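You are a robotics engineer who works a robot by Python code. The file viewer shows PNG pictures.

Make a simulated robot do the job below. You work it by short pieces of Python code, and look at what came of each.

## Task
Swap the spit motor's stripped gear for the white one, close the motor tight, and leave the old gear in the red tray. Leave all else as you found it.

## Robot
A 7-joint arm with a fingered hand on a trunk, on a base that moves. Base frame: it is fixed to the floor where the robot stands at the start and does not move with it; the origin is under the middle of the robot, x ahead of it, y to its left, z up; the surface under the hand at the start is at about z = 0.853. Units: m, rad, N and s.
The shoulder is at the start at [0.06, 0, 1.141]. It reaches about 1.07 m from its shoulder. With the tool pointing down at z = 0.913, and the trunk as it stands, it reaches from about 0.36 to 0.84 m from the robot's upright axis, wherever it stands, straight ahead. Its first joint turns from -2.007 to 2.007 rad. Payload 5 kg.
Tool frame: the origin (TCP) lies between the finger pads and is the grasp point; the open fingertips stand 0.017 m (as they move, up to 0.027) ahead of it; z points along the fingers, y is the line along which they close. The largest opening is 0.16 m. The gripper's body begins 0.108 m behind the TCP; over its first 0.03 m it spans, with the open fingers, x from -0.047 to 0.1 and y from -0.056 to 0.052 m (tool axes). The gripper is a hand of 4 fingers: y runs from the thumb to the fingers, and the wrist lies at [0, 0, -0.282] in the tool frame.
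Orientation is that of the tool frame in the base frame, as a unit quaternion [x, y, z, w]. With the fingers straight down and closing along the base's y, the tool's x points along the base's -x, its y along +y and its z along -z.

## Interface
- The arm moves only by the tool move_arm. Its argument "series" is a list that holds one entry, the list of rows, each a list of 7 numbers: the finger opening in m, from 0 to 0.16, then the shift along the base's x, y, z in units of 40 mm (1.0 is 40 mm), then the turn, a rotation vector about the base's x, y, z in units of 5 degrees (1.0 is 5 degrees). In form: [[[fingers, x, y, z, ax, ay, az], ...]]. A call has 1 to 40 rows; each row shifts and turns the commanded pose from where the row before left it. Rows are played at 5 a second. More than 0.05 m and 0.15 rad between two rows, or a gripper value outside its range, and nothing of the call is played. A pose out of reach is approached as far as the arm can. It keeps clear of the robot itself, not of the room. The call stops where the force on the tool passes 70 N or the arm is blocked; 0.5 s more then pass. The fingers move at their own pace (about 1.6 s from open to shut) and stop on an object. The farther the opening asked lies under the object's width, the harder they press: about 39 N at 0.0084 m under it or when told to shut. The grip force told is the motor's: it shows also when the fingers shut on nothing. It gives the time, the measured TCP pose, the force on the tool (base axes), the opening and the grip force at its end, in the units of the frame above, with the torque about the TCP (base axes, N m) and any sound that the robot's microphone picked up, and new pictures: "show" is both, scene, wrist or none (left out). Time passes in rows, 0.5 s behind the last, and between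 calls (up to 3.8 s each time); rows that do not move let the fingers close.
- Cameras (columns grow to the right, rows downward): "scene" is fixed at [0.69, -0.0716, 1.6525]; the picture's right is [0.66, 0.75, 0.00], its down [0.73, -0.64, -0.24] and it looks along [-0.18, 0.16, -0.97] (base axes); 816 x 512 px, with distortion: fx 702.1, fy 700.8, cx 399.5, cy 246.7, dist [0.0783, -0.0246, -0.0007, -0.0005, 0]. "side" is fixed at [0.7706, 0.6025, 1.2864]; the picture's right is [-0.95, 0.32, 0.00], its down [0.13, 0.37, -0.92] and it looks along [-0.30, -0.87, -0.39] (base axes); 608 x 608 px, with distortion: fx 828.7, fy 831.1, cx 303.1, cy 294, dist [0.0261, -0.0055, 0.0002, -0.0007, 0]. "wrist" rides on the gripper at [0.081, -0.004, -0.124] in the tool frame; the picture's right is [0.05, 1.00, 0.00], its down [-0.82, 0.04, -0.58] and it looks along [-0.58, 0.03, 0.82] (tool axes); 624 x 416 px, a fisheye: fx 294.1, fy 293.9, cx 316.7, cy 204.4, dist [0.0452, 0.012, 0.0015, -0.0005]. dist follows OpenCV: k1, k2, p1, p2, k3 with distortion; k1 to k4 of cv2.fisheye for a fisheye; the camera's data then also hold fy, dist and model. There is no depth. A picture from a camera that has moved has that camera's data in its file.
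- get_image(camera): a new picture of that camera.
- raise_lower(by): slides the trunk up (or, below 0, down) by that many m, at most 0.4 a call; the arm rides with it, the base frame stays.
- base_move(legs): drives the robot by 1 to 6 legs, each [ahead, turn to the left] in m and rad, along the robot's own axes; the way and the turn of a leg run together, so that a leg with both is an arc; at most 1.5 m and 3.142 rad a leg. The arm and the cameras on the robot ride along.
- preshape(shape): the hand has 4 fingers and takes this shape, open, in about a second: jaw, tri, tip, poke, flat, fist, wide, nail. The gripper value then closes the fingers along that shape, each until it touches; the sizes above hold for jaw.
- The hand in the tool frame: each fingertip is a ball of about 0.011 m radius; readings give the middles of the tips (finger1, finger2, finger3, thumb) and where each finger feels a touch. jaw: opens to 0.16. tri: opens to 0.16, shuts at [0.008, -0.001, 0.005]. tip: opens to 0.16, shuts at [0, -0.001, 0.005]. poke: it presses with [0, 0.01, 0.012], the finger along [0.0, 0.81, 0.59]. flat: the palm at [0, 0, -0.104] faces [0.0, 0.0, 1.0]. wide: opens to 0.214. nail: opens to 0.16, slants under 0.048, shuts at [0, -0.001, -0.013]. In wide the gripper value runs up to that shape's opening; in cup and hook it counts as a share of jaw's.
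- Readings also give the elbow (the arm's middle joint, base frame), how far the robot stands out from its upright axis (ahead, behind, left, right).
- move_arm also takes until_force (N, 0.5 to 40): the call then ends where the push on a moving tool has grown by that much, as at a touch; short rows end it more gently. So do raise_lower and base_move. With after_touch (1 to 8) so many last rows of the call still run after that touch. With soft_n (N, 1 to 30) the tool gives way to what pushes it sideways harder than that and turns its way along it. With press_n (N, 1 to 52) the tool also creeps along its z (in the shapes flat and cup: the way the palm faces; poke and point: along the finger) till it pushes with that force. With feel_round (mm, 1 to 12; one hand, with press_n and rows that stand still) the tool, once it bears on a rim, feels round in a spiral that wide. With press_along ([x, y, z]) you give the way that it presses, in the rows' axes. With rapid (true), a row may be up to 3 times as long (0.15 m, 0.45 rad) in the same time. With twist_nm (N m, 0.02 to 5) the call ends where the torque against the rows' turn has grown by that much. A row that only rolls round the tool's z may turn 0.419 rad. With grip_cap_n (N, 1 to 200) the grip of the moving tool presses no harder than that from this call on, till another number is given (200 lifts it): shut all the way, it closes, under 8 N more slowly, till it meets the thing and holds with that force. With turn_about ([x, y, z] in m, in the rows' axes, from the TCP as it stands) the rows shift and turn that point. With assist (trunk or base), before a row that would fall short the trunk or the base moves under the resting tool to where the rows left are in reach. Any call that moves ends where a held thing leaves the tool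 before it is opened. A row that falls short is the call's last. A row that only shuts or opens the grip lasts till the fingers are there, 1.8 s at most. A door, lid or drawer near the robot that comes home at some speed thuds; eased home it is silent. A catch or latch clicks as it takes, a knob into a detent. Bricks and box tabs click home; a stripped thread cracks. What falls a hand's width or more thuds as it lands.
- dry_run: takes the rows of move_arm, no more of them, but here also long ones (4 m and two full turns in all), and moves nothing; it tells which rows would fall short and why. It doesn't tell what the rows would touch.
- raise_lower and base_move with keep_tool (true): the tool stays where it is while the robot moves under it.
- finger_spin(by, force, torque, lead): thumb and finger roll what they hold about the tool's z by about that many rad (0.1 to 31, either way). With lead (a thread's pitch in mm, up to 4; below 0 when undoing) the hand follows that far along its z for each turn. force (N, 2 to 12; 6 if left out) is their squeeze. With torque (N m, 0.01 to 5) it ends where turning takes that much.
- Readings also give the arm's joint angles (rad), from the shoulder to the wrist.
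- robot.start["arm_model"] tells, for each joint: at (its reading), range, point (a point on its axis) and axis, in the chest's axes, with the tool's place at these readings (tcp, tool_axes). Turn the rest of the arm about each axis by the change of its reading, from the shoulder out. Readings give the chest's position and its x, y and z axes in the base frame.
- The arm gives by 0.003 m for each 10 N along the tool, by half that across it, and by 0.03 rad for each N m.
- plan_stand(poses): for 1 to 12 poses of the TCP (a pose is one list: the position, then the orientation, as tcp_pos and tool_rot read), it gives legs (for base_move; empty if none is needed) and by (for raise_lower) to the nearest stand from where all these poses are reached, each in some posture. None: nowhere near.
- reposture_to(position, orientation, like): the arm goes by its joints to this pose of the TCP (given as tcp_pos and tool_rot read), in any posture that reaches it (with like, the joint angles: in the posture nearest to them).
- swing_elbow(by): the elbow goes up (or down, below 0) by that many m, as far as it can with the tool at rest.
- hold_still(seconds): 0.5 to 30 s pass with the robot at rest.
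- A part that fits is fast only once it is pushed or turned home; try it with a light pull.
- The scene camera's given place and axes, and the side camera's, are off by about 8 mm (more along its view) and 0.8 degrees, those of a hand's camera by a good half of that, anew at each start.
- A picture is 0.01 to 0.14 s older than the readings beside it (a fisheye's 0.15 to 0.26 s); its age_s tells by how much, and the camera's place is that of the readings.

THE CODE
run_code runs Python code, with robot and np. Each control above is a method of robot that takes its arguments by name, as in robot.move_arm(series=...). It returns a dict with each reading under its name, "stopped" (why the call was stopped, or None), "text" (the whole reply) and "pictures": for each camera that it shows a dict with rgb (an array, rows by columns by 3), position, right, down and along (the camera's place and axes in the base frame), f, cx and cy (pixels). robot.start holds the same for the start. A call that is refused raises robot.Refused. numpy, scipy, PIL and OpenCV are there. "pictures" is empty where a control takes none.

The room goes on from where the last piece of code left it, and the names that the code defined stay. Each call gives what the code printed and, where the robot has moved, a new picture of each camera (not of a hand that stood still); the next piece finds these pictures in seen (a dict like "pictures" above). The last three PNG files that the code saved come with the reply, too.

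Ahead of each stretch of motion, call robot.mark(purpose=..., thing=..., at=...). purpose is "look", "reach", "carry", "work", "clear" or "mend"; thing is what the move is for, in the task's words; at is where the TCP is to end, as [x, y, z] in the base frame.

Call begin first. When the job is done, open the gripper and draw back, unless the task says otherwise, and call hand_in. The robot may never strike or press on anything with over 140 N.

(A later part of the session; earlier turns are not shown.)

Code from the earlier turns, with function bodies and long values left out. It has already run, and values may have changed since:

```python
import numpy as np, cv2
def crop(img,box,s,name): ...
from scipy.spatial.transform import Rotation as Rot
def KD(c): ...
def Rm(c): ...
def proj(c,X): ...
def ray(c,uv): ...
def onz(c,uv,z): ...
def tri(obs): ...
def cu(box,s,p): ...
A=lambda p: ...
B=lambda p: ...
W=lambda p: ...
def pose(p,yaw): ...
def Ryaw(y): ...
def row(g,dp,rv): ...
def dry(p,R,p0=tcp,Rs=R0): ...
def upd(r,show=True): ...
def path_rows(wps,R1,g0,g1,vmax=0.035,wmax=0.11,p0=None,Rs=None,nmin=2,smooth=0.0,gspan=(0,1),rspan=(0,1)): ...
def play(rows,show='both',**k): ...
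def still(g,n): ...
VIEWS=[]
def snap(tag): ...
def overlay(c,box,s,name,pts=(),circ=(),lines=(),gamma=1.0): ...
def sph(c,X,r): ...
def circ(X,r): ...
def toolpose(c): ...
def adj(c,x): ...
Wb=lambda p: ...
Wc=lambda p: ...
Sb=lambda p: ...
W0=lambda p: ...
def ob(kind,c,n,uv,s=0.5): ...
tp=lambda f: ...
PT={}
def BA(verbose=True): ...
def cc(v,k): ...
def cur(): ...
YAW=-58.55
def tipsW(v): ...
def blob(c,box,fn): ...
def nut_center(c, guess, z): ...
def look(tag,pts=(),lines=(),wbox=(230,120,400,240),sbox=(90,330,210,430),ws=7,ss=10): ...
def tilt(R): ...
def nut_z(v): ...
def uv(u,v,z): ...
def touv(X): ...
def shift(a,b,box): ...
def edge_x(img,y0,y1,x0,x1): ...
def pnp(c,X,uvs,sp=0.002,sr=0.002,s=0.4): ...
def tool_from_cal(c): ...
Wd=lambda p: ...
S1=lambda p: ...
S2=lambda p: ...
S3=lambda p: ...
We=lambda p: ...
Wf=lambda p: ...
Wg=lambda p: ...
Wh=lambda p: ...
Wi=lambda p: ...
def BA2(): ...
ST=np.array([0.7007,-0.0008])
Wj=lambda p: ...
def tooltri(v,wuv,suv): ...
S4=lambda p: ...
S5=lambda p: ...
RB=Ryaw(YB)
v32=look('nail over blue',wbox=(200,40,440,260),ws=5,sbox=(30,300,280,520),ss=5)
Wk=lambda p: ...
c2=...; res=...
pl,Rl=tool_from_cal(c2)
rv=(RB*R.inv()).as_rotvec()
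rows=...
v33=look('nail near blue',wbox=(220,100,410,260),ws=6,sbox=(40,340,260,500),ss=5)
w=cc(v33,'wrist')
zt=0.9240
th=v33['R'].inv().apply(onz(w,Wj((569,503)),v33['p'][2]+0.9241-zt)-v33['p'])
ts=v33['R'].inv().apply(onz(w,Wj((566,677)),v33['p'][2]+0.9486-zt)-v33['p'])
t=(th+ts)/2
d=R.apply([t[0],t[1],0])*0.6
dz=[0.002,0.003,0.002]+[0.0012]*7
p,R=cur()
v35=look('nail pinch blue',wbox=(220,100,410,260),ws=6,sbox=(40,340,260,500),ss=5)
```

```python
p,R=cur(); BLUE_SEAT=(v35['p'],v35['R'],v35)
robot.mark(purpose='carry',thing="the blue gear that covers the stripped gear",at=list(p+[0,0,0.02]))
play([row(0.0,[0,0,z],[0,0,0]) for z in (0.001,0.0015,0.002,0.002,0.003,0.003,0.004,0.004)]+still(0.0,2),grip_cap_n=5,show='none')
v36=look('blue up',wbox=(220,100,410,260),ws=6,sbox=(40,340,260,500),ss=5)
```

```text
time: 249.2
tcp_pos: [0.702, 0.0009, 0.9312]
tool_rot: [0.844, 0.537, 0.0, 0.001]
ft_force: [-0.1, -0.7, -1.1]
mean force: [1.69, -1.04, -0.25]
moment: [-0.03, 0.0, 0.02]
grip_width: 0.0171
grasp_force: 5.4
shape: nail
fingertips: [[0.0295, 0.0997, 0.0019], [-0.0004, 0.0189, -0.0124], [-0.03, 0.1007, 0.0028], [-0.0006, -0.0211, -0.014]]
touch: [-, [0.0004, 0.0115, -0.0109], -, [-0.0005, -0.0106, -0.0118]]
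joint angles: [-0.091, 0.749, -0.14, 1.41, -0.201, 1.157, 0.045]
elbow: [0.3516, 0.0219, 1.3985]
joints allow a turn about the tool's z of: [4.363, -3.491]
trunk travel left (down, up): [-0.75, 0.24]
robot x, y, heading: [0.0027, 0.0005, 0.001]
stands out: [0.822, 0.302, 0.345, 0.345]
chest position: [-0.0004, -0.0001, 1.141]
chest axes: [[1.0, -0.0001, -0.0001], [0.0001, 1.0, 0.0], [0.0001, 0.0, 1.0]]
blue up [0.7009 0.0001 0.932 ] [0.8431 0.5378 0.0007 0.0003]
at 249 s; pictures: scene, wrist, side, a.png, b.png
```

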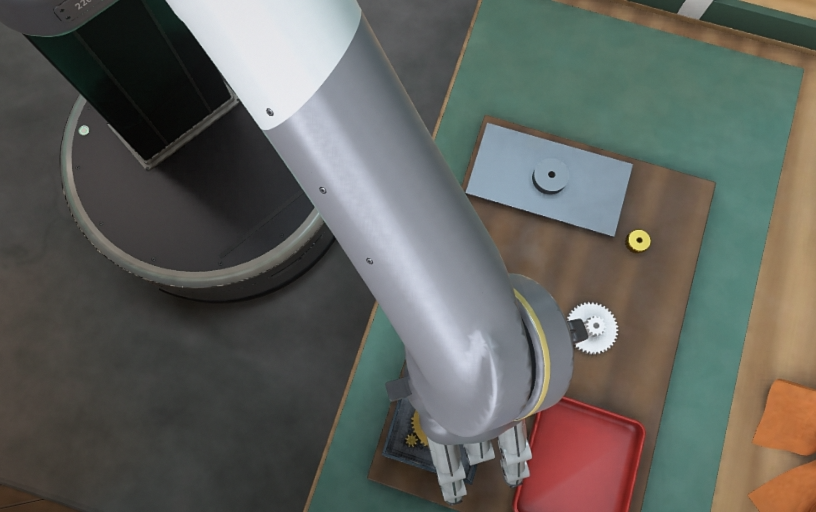

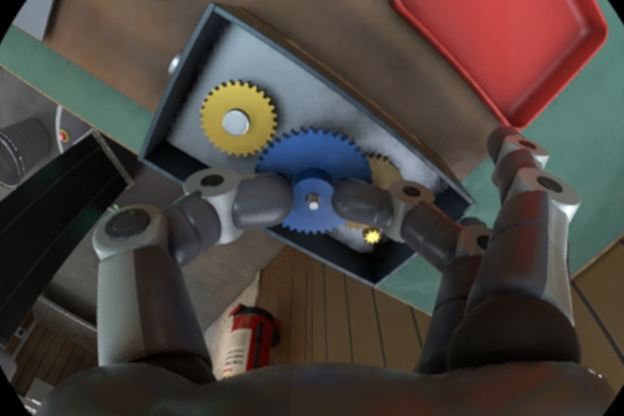

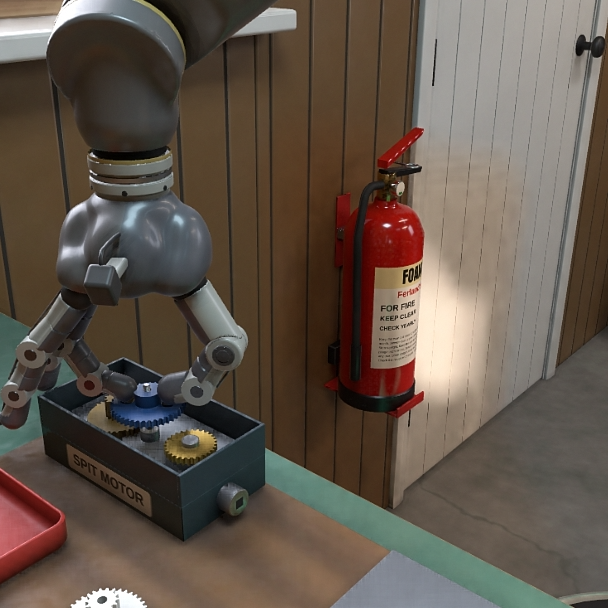

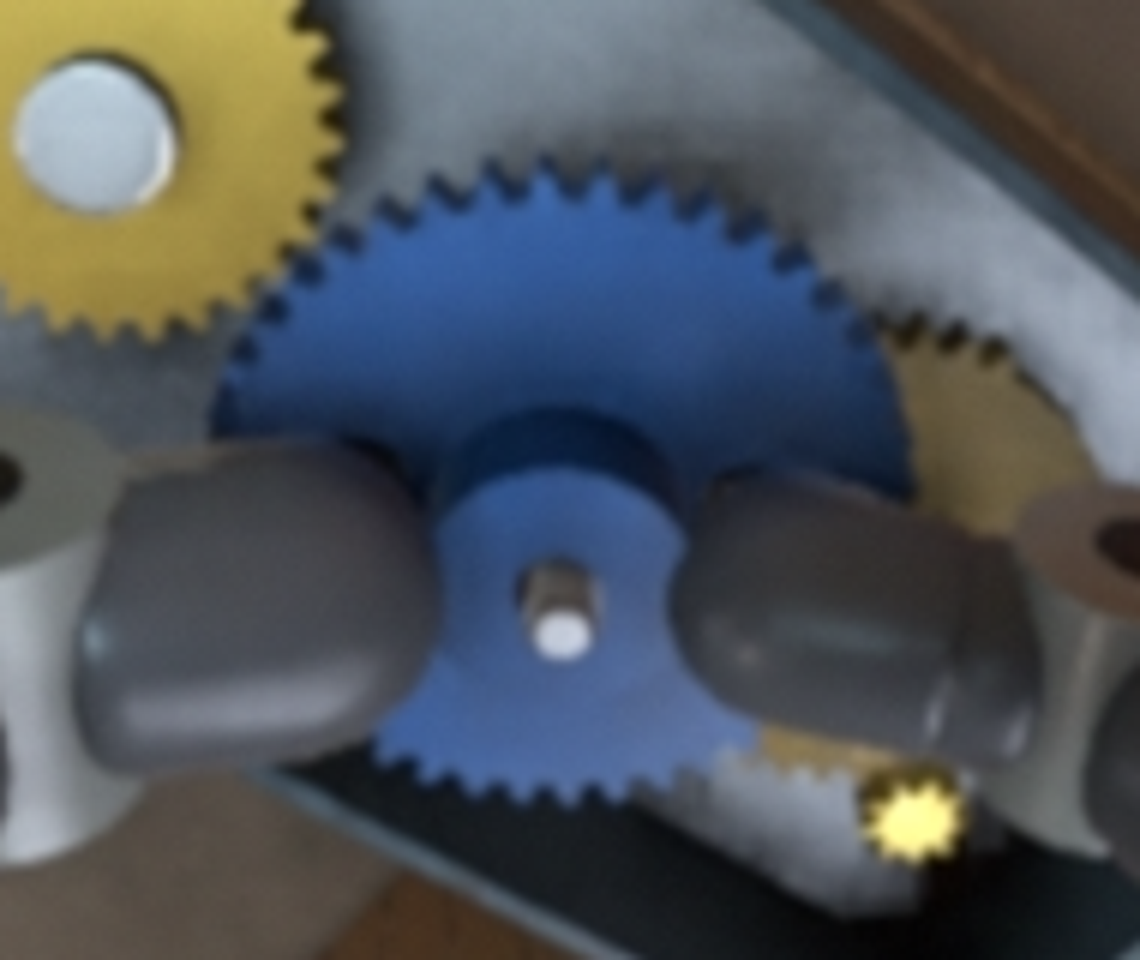

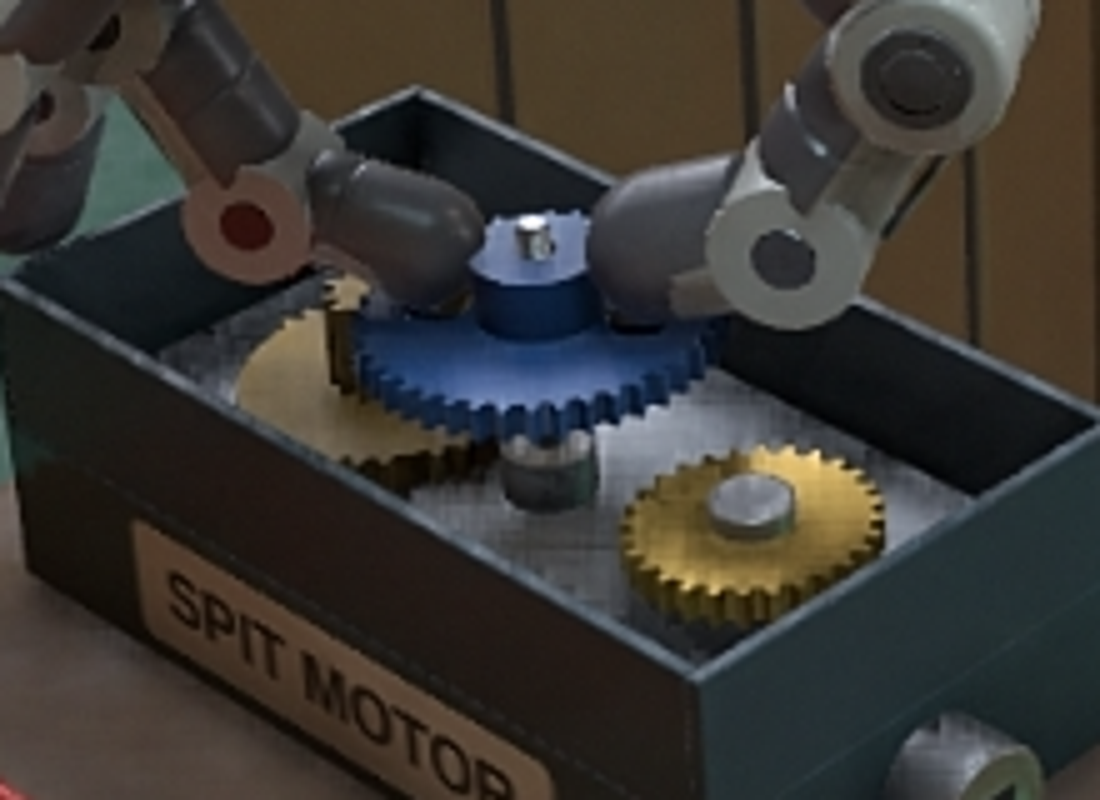

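```python
p,R=cur()
BP=uv(0.19,0.16,0.8700); RBP=Rot.from_euler('z',56.5,degrees=True)*R; print(BP)
robot.mark(purpose='carry',thing="the blue gear that covers the stripped gear",at=list(BP))
up=[row(0.0,[0.0001,-0.0001,z],[0,0,0]) for z in (0.003,0.004,0.005,0.005,0.006,0.006)]
p1=p+[0.0006,-0.0006,0.029]
rows=up+path_rows([p1+[0,0,0.016],[BP[0],BP[1],0.965],BP+[0,0,0.016]],RBP,0,0,vmax=0.025,smooth=0.04,p0=p1,rspan=(0.05,0.85))
print(len(rows)); print(robot.dry_run(series=[rows])['text'])
play(rows,grip_cap_n=5,show='none')
v37=look('blue over board',wbox=(180,60,450,330),ws=4)
overlay(cc(v37,'scene'),(395,315,490,460),8,'b.png')
```

```text
[0.7783 0.2339 0.87  ]
23
every row is in reach
fingertips at the last pose, as now bent (base frame): [[0.849, 0.31, 0.883], [0.795, 0.242, 0.898], [0.88, 0.259, 0.883], [0.761, 0.222, 0.9]]
time: 254.1
tcp_pos: [0.7793, 0.2325, 0.8841]
tool_rot: [0.489, 0.872, 0.001, 0.0]
ft_force: [0.2, -0.5, 0.0]
moment: [0.01, 0.0, 0.02]
grip_width: 0.0171
grasp_force: 4.7
shape: nail
fingertips: [[0.0295, 0.0997, 0.0019], [-0.0004, 0.0189, -0.0124], [-0.03, 0.1007, 0.0028], [-0.0006, -0.0211, -0.014]]
touch: [-, [0.0001, 0.0098, -0.012], -, [0.0003, -0.0107, -0.0126]]
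joint angles: [-0.293, 1.169, 0.054, 0.733, -0.476, 1.471, -0.642]
elbow: [0.4174, 0.1101, 1.2558]
joints allow a turn about the tool's z of: [4.014, -2.443]
trunk travel left (down, up): [-0.75, 0.24]
robot x, y, heading: [0.0027, 0.0005, 0.001]
stands out: [0.898, 0.302, 0.345, 0.345]
chest position: [-0.0005, 0.0001, 1.141]
chest axes: [[1.0, 0.0, -0.0001], [0.0, 1.0, -0.0001], [0.0001, 0.0001, 1.0]]
blue over board [0.7794 0.2317 0.8844] [ 0.4894  0.8721 -0.0006 -0.    ]
at 254 s; pictures: scene, wrist, side, a.png, b.png
```

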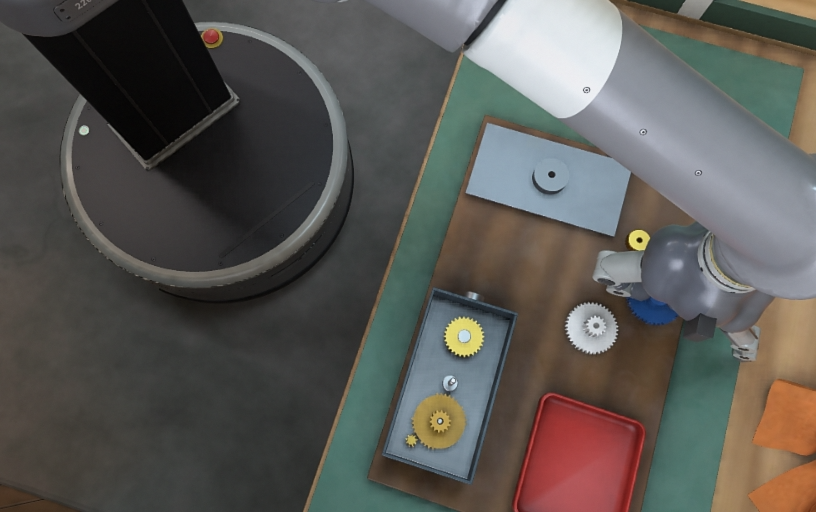

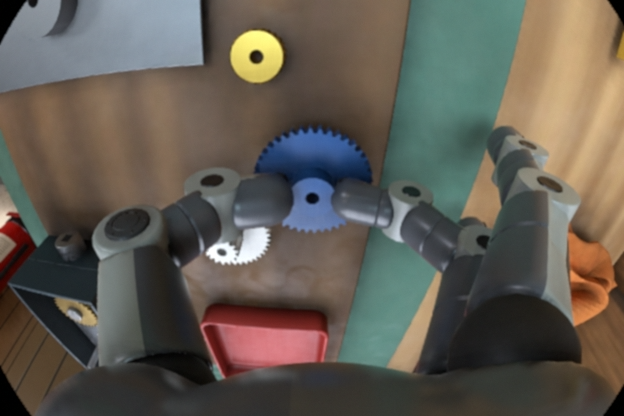

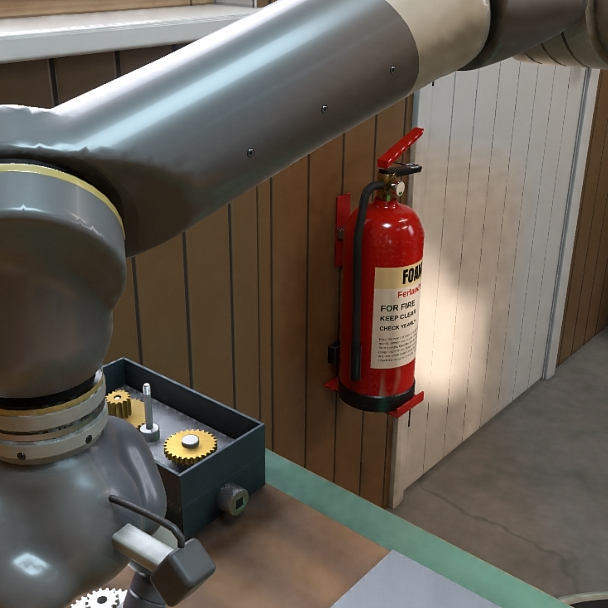

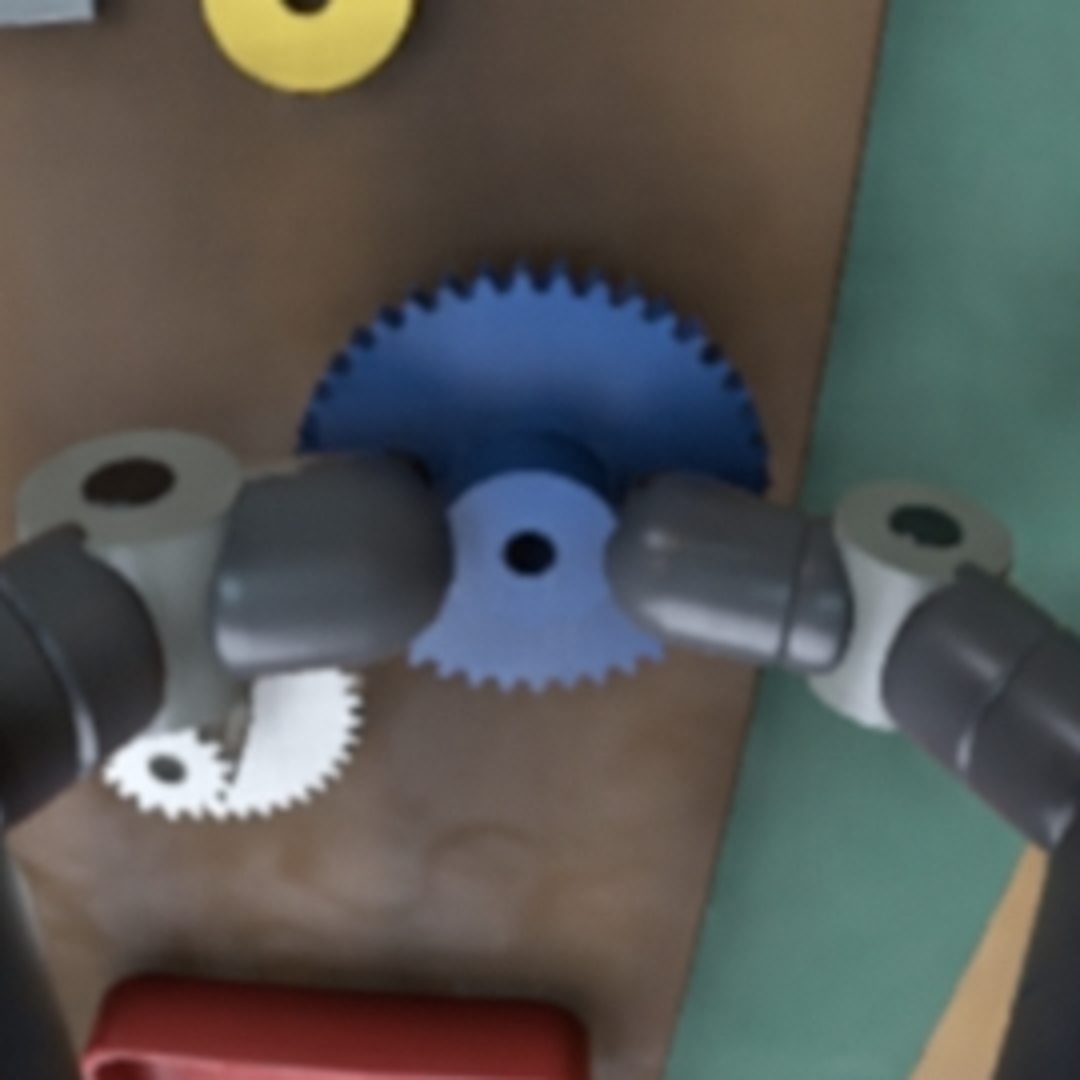

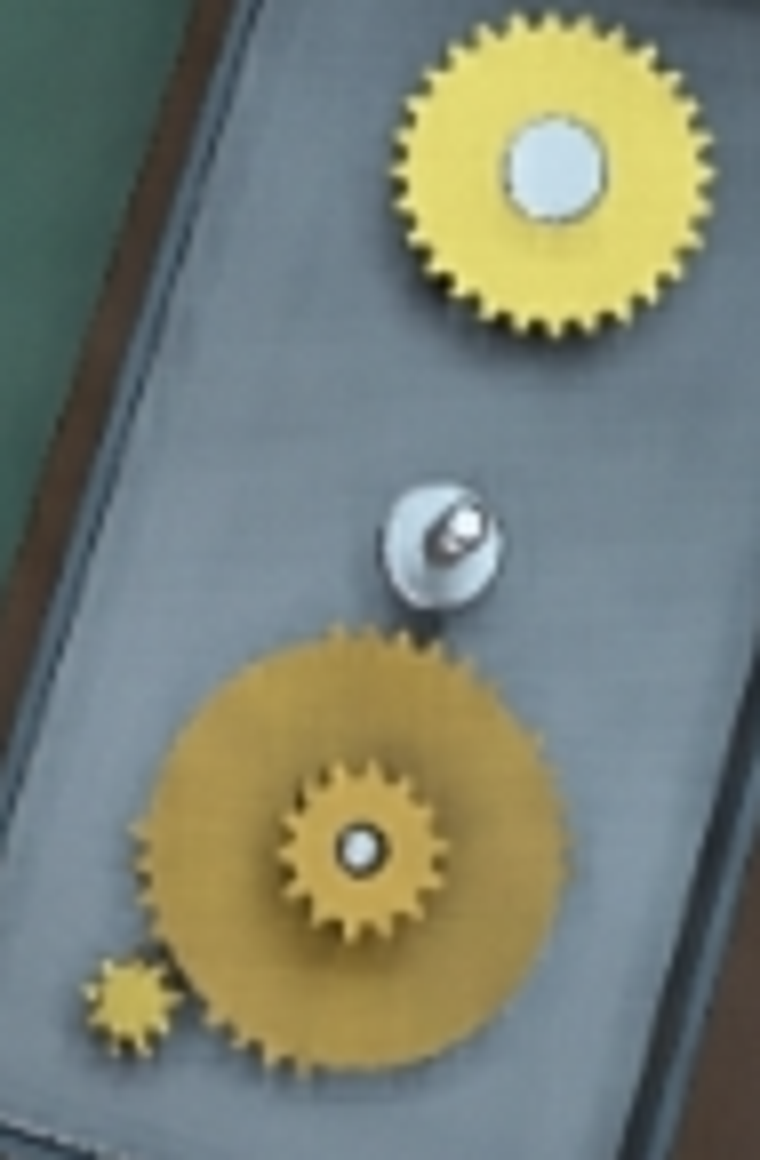

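```python
p,R=cur()
robot.mark(purpose='carry',thing="the blue gear that covers the stripped gear",at=[p[0],p[1],0.870])
play([row(0,[0,0,-0.003],[0,0,0])]*3+[row(0,[0,0,-0.0013],[0,0,0])]*8,until_force=2,grip_cap_n=5,show='none')
v38=snap('blue down'); print(v38['p'])
def rrect(c,a,b,ang,z,r=0.012):
    P_=[]
    for sx,sy,t0 in((1,1,0),(-1,1,90),(-1,-1,180),(1,-1,270)):
        for t in np.radians(np.linspace(t0,t0+90,6)): P_.append([sx*(a-r)+r*np.cos(t),sy*(b-r)+r*np.sin(t)])
    P_.append(P_[0]); P_=np.array(P_); ca,sa=np.cos(np.radians(ang)),np.sin(np.radians(ang))
    return np.array([uv(c[0]+ca*x-sa*y,c[1]+sa*x+ca*y,z) for x,y in P_])
TR=[rrect((0.153,-0.049),0.055,0.07,-2,0.886),rrect((0.153,-0.049),0.055,0.07,-2,0.8662)]
overlay(cc(VIEWS[0],'scene'),(500,380,660,512),6,'a.png',lines=TR)
overlay(cc(v32,'wrist'),(360,0,610,140),4,'b.png',lines=TR)
overlay(cc(VIEWS[0],'side'),(0,450,110,600),6,'c.png',lines=TR)
```

```text
time: 256.7
tcp_pos: [0.7802, 0.2315, 0.8701]
tool_rot: [0.489, 0.872, 0.0, 0.0]
ft_force: [0.9, -0.4, 1.6]
moment: [-0.01, 0.03, 0.01]
grip_width: 0.0167
grasp_force: 4.9
shape: nail
fingertips: [[0.0301, 0.0984, 0.0019], [0.0001, 0.0173, -0.012], [-0.03, 0.1007, 0.0028], [0.0004, -0.0219, -0.0154]]
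touch: [-, [0.0002, 0.0094, -0.0124], -, [0.0004, -0.0126, -0.0108]]
joint angles: [-0.291, 1.185, 0.056, 0.738, -0.469, 1.445, -0.63]
elbow: [0.4164, 0.1099, 1.2493]
joints allow a turn about the tool's z of: [4.014, -2.443]
trunk travel left (down, up): [-0.75, 0.24]
robot x, y, heading: [0.0027, 0.0005, 0.001]
stands out: [0.897, 0.302, 0.345, 0.345]
chest position: [-0.0005, -0.0, 1.141]
chest axes: [[1.0, 0.0, 0.0], [0.0, 1.0, -0.0001], [0.0, 0.0001, 1.0]]
stopped in row 10: the force on the tool changed by as much as was asked; the commanded pose now lies on the row's line, as far along as the tool got
[0.7793 0.2331 0.869 ]
at 257 s; pictures: scene, wrist, side, a.png, b.png, c.png
```

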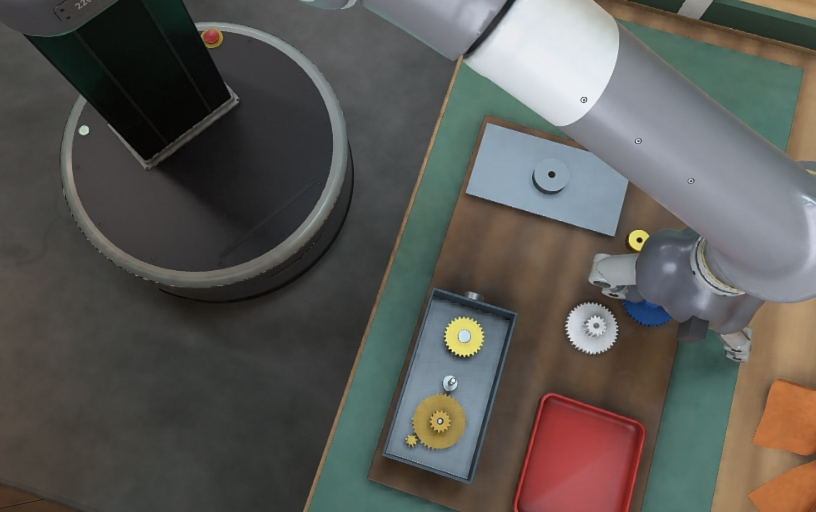

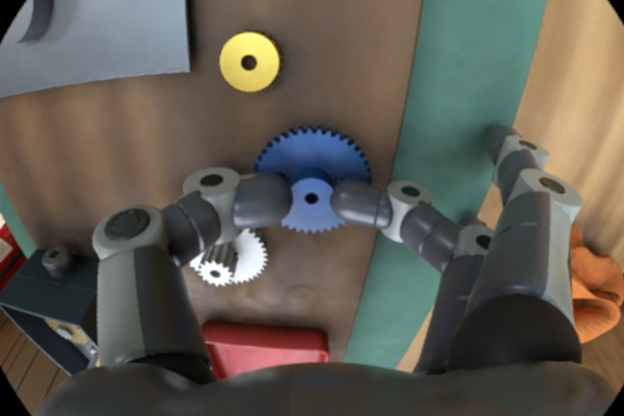

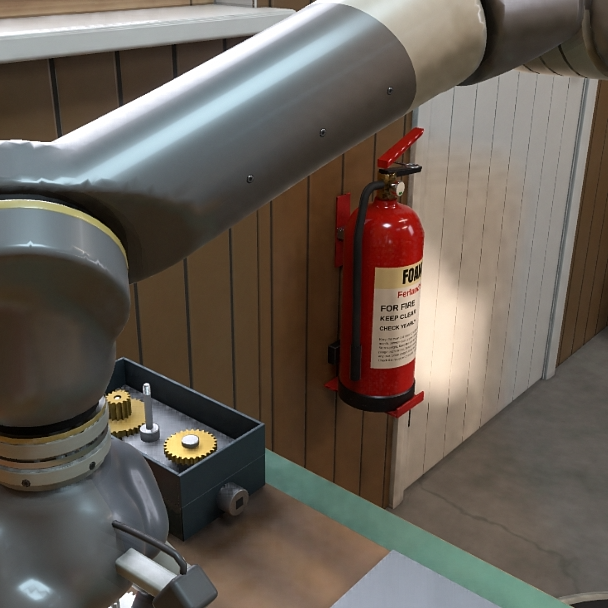

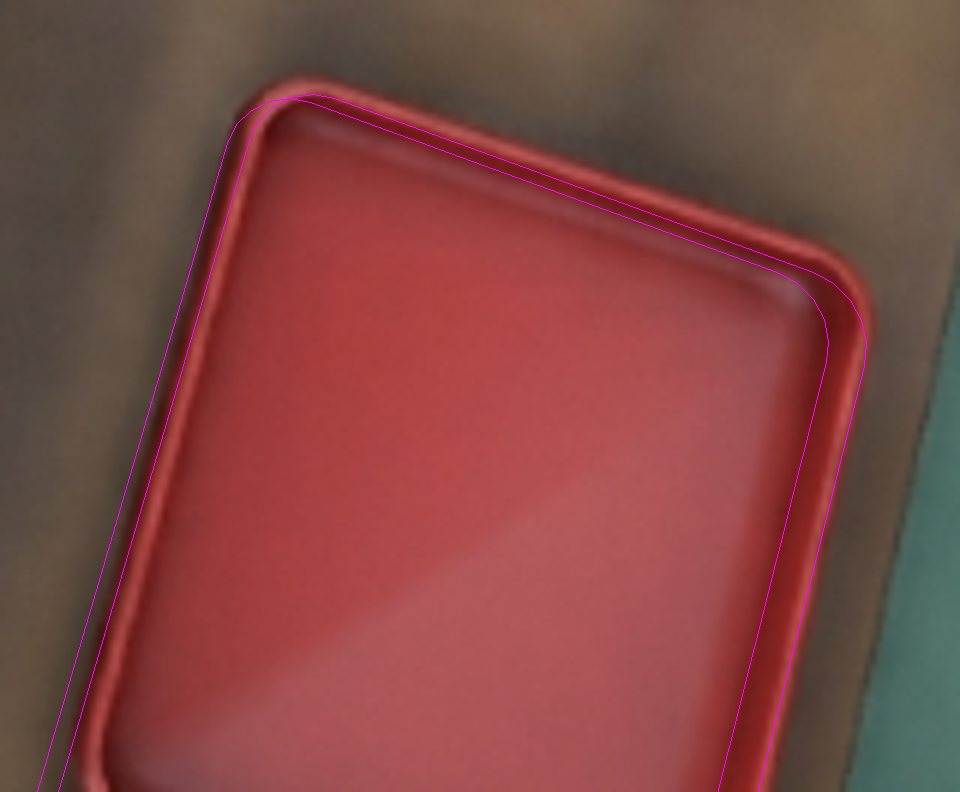

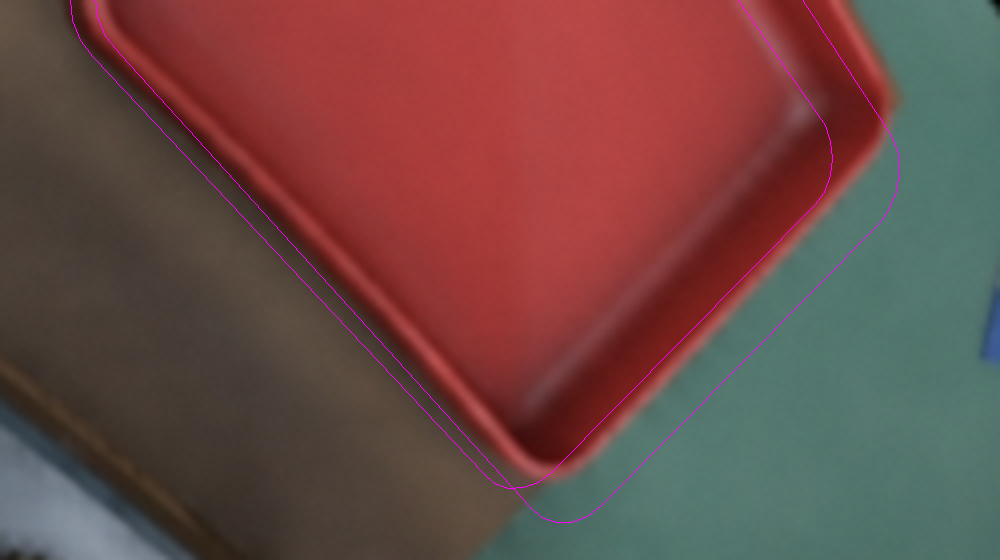

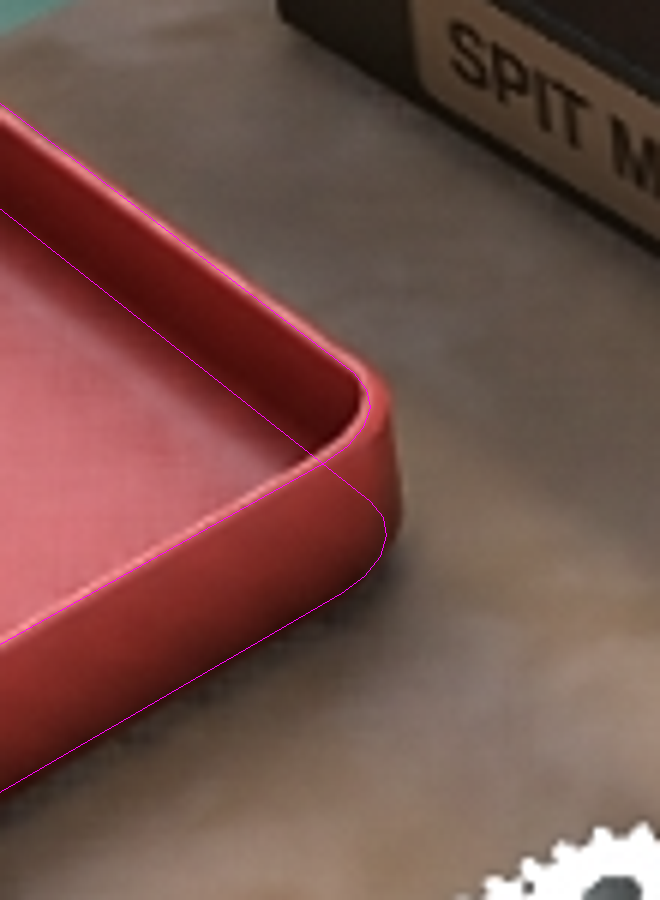

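```python
p,R=cur(); BLUE_REST=(p.copy(),R,v38)
robot.mark(purpose='clear',thing="the blue gear that covers the stripped gear",at=list(p+[0,0,0.05]))
play([row(0.024,[0,0,0],[0,0,0]),row(0.031,[0,0,0.001],[0,0,0]),row(0.036,[0,0,0.006],[0,0,0]),row(0.042,[0,0,0.012],[0,0,0]),row(0.047,[0,0,0.016],[0,0,0]),row(0.06,[0,0,0.016],[0,0,0])],show='none')
v39=snap('blue released')
TP=PT['tanpin'][:2].copy(); YT=YAW-45; RT=Ryaw(YT); tgt=[*TP,0.972]
robot.mark(purpose='reach',thing="the stripped gear",at=tgt)
upd(robot.preshape(shape='tip'),False)
p,R=cur()
rows=path_rows([[p[0]-0.008,p[1]-0.04,0.995],[TP[0],TP[1]+0.01,0.995],tgt],RT,0.16,0.032,vmax=0.03,smooth=0.05,gspan=(0,0.7))+still(0.032,1)
play(rows,show='none')
upd(robot.hold_still(seconds=0.5),False)
v40=look('over tan',wbox=(170,20,430,260),ws=4,sbox=(30,280,280,520),ss=5)
```

```text
time: 259.0
tcp_pos: [0.779, 0.2333, 0.923]
tool_rot: [0.489, 0.872, 0.001, 0.001]
ft_force: [-0.7, -0.4, 0.3]
moment: [0.03, 0.01, 0.0]
grip_width: 0.0564
grasp_force: 0.1
shape: nail
fingertips: [[0.0299, 0.1221, -0.0138], [0.0006, 0.0402, -0.0029], [-0.0293, 0.1241, -0.0145], [0.0007, -0.0421, -0.0043]]
joint angles: [-0.297, 1.124, 0.045, 0.723, -0.492, 1.538, -0.672]
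elbow: [0.4096, 0.1089, 1.2741]
joints allow a turn about the tool's z of: [4.014, -2.443]
trunk travel left (down, up): [-0.75, 0.24]
robot x, y, heading: [0.0027, 0.0005, 0.001]
stands out: [0.919, 0.302, 0.345, 0.345]
chest position: [-0.0005, 0.0001, 1.141]
chest axes: [[1.0, 0.0, -0.0001], [0.0, 1.0, -0.0002], [0.0001, 0.0002, 1.0]]
time: 263.6
tcp_pos: [0.7236, -0.0357, 0.973]
tool_rot: [0.785, 0.619, -0.001, -0.003]
ft_force: [-1.0, 0.0, 0.8]
moment: [0.01, 0.0, 0.01]
grip_width: 0.0325
grasp_force: 0.1
shape: tip
fingertips: [[0.0302, 0.1237, -0.014], [0.0001, 0.0261, 0.006], [-0.03, 0.1239, -0.0141], [-0.0005, -0.0289, 0.004]]
joint angles: [-0.01, 0.763, -0.11, 1.271, -0.283, 1.318, -0.244]
elbow: [0.3575, -0.0018, 1.3918]
joints allow a turn about the tool's z of: [4.712, -3.142]
trunk travel left (down, up): [-0.75, 0.24]
robot x, y, heading: [0.0027, 0.0005, 0.001]
stands out: [0.867, 0.302, 0.345, 0.345]
chest position: [-0.0005, -0.0001, 1.141]
chest axes: [[1.0, 0.0, -0.0001], [0.0, 1.0, 0.0], [0.0001, 0.0, 1.0]]
over tan [ 0.7221 -0.0358  0.9732] [ 0.7851  0.6194 -0.0016 -0.0025]
at 264 s; pictures: scene, wrist, side, a.png, b.png
```

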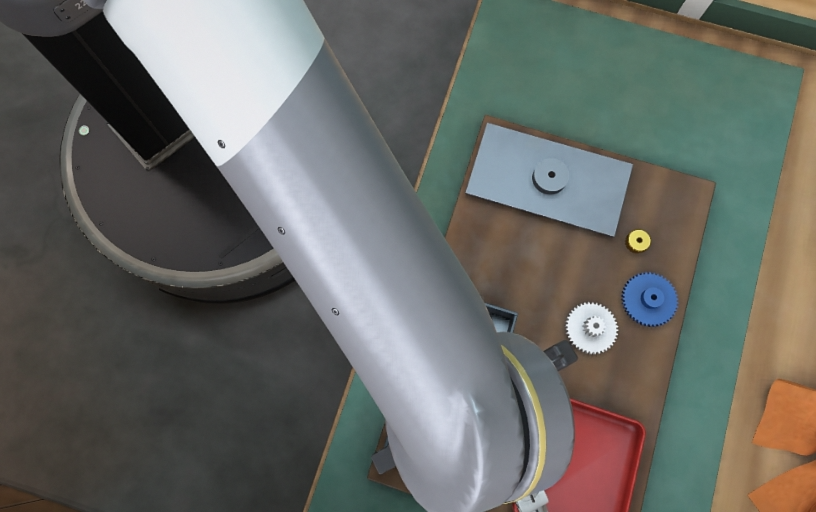

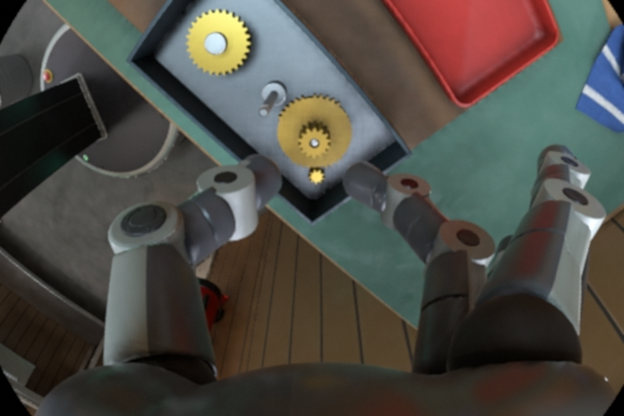

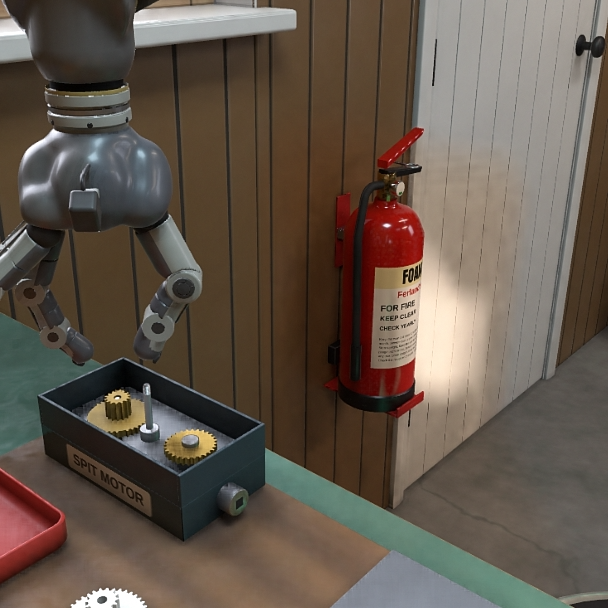

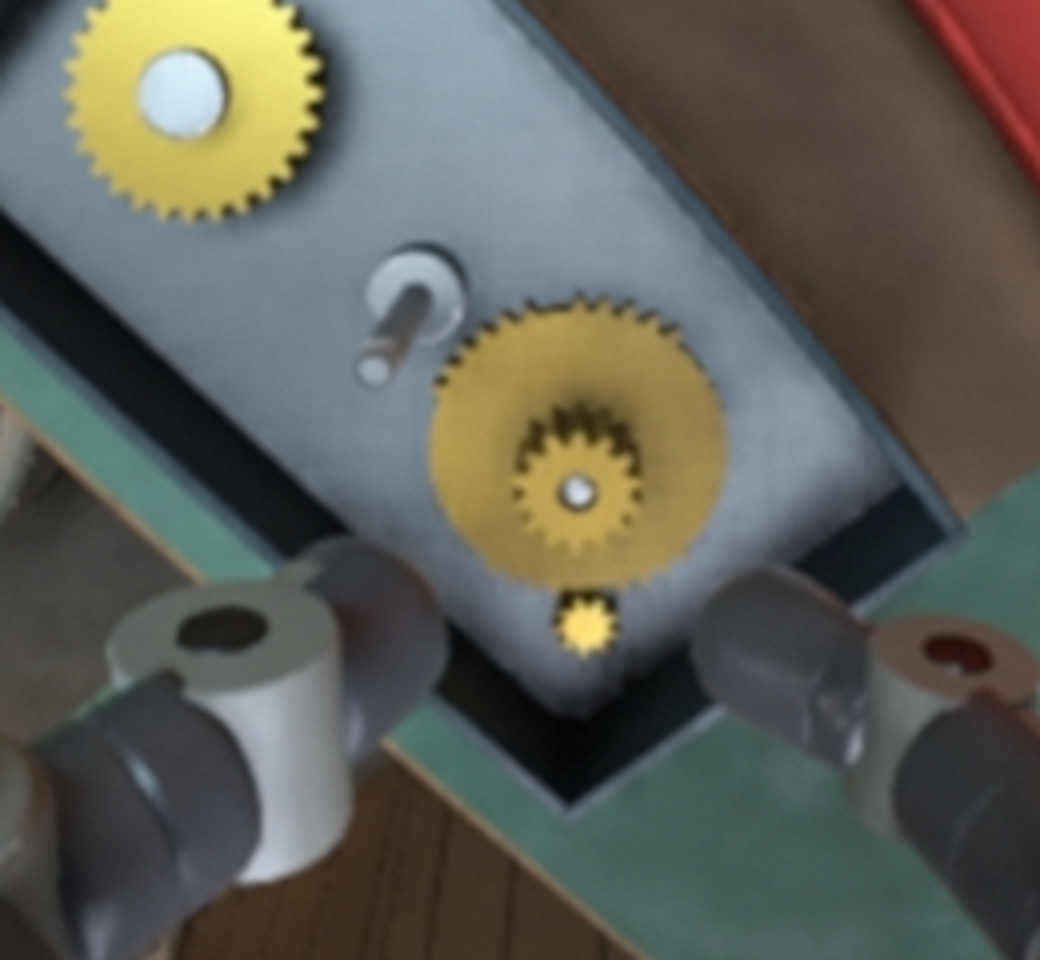

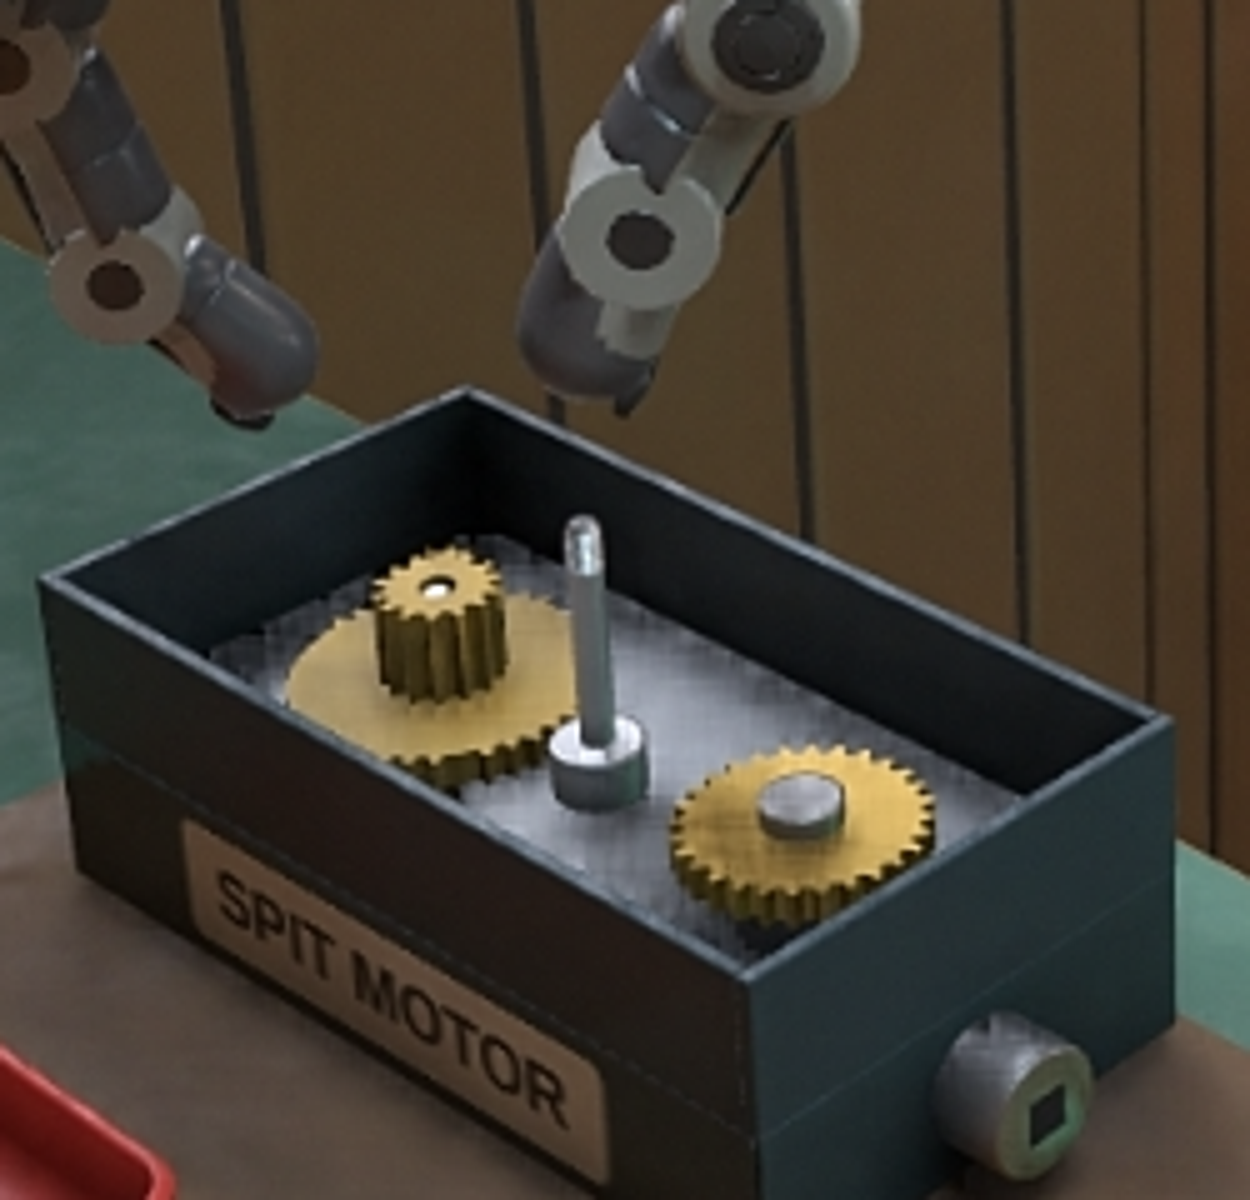

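```python
Wl=lambda p:cu((170,20),4,p)
c2,x,res=pnp(cc(v40,'wrist'),[PT['outcap'],PT['stud'],PT['tanpin'],PT['h_ll'],PT['h_lr'],PT['h_ul']],[Wl((183,94)),Wl((373,369)),Wl((577,492)),Wl((567,819)),Wl((969,536)),(126,58.5)],sp=0.001,s=0.5)
pl,Rl=tool_from_cal(c2); print(pl,res.round(1), Rl.inv().apply(PT['tanpin']-pl))
d=np.r_[TP,0.9248]-pl; print(d)
p,R=cur(); rv=(RT*R.inv()).as_rotvec()
robot.mark(purpose='reach',thing="the stripped gear",at=[*TP,0.9248])
fr=np.array([3,4,5,5,5,5,5,5,4,3,2,1.2,1.0]); fr=fr/fr.sum()
rows=[row(0.032,np.array([d[0]/3,d[1]/3,0])*(i<3)+np.array([0,0,d[2]*f]),rv/3 if i<3 else [0,0,0]) for i,f in enumerate(fr)]+still(0.032,1)
play(rows,until_force=2,show='none')
v41=look('at tan',wbox=(220,100,410,260),ws=6,sbox=(40,330,220,480),ss=6)
```

```text
[ 0.7219 -0.0361  0.9727] [-0.5 -0.4 -0.2 -0.5  0.4  0.2  0.2  0.1 -0.1 -0.2  0.4  1. ] [0.0008 0.0001 0.0514]
[ 0.      0.0009 -0.0479]
time: 267.0
tcp_pos: [0.7242, -0.0341, 0.9239]
tool_rot: [0.788, 0.616, 0.0, 0.001]
ft_force: [0.2, -0.1, 0.3]
moment: [-0.01, 0.03, 0.0]
grip_width: 0.0325
grasp_force: 0.1
shape: tip
fingertips: [[0.0297, 0.1255, -0.0147], [0.0001, 0.0261, 0.006], [-0.0299, 0.1246, -0.0154], [-0.0005, -0.0289, 0.004]]
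joint angles: [-0.014, 0.815, -0.105, 1.309, -0.243, 1.199, -0.192]
elbow: [0.37, -0.0014, 1.3775]
joints allow a turn about the tool's z of: [4.538, -3.142]
trunk travel left (down, up): [-0.75, 0.24]
robot x, y, heading: [0.0027, 0.0005, 0.001]
stands out: [0.868, 0.302, 0.345, 0.345]
chest position: [-0.0005, -0.0, 1.141]
chest axes: [[1.0, 0.0, -0.0001], [0.0, 1.0, -0.0001], [0.0001, 0.0001, 1.0]]
at tan [ 0.722  -0.0347  0.923 ] [ 0.7869  0.6171 -0.0002  0.0013]
at 267 s; pictures: scene, wrist, side, a.png, b.png
```

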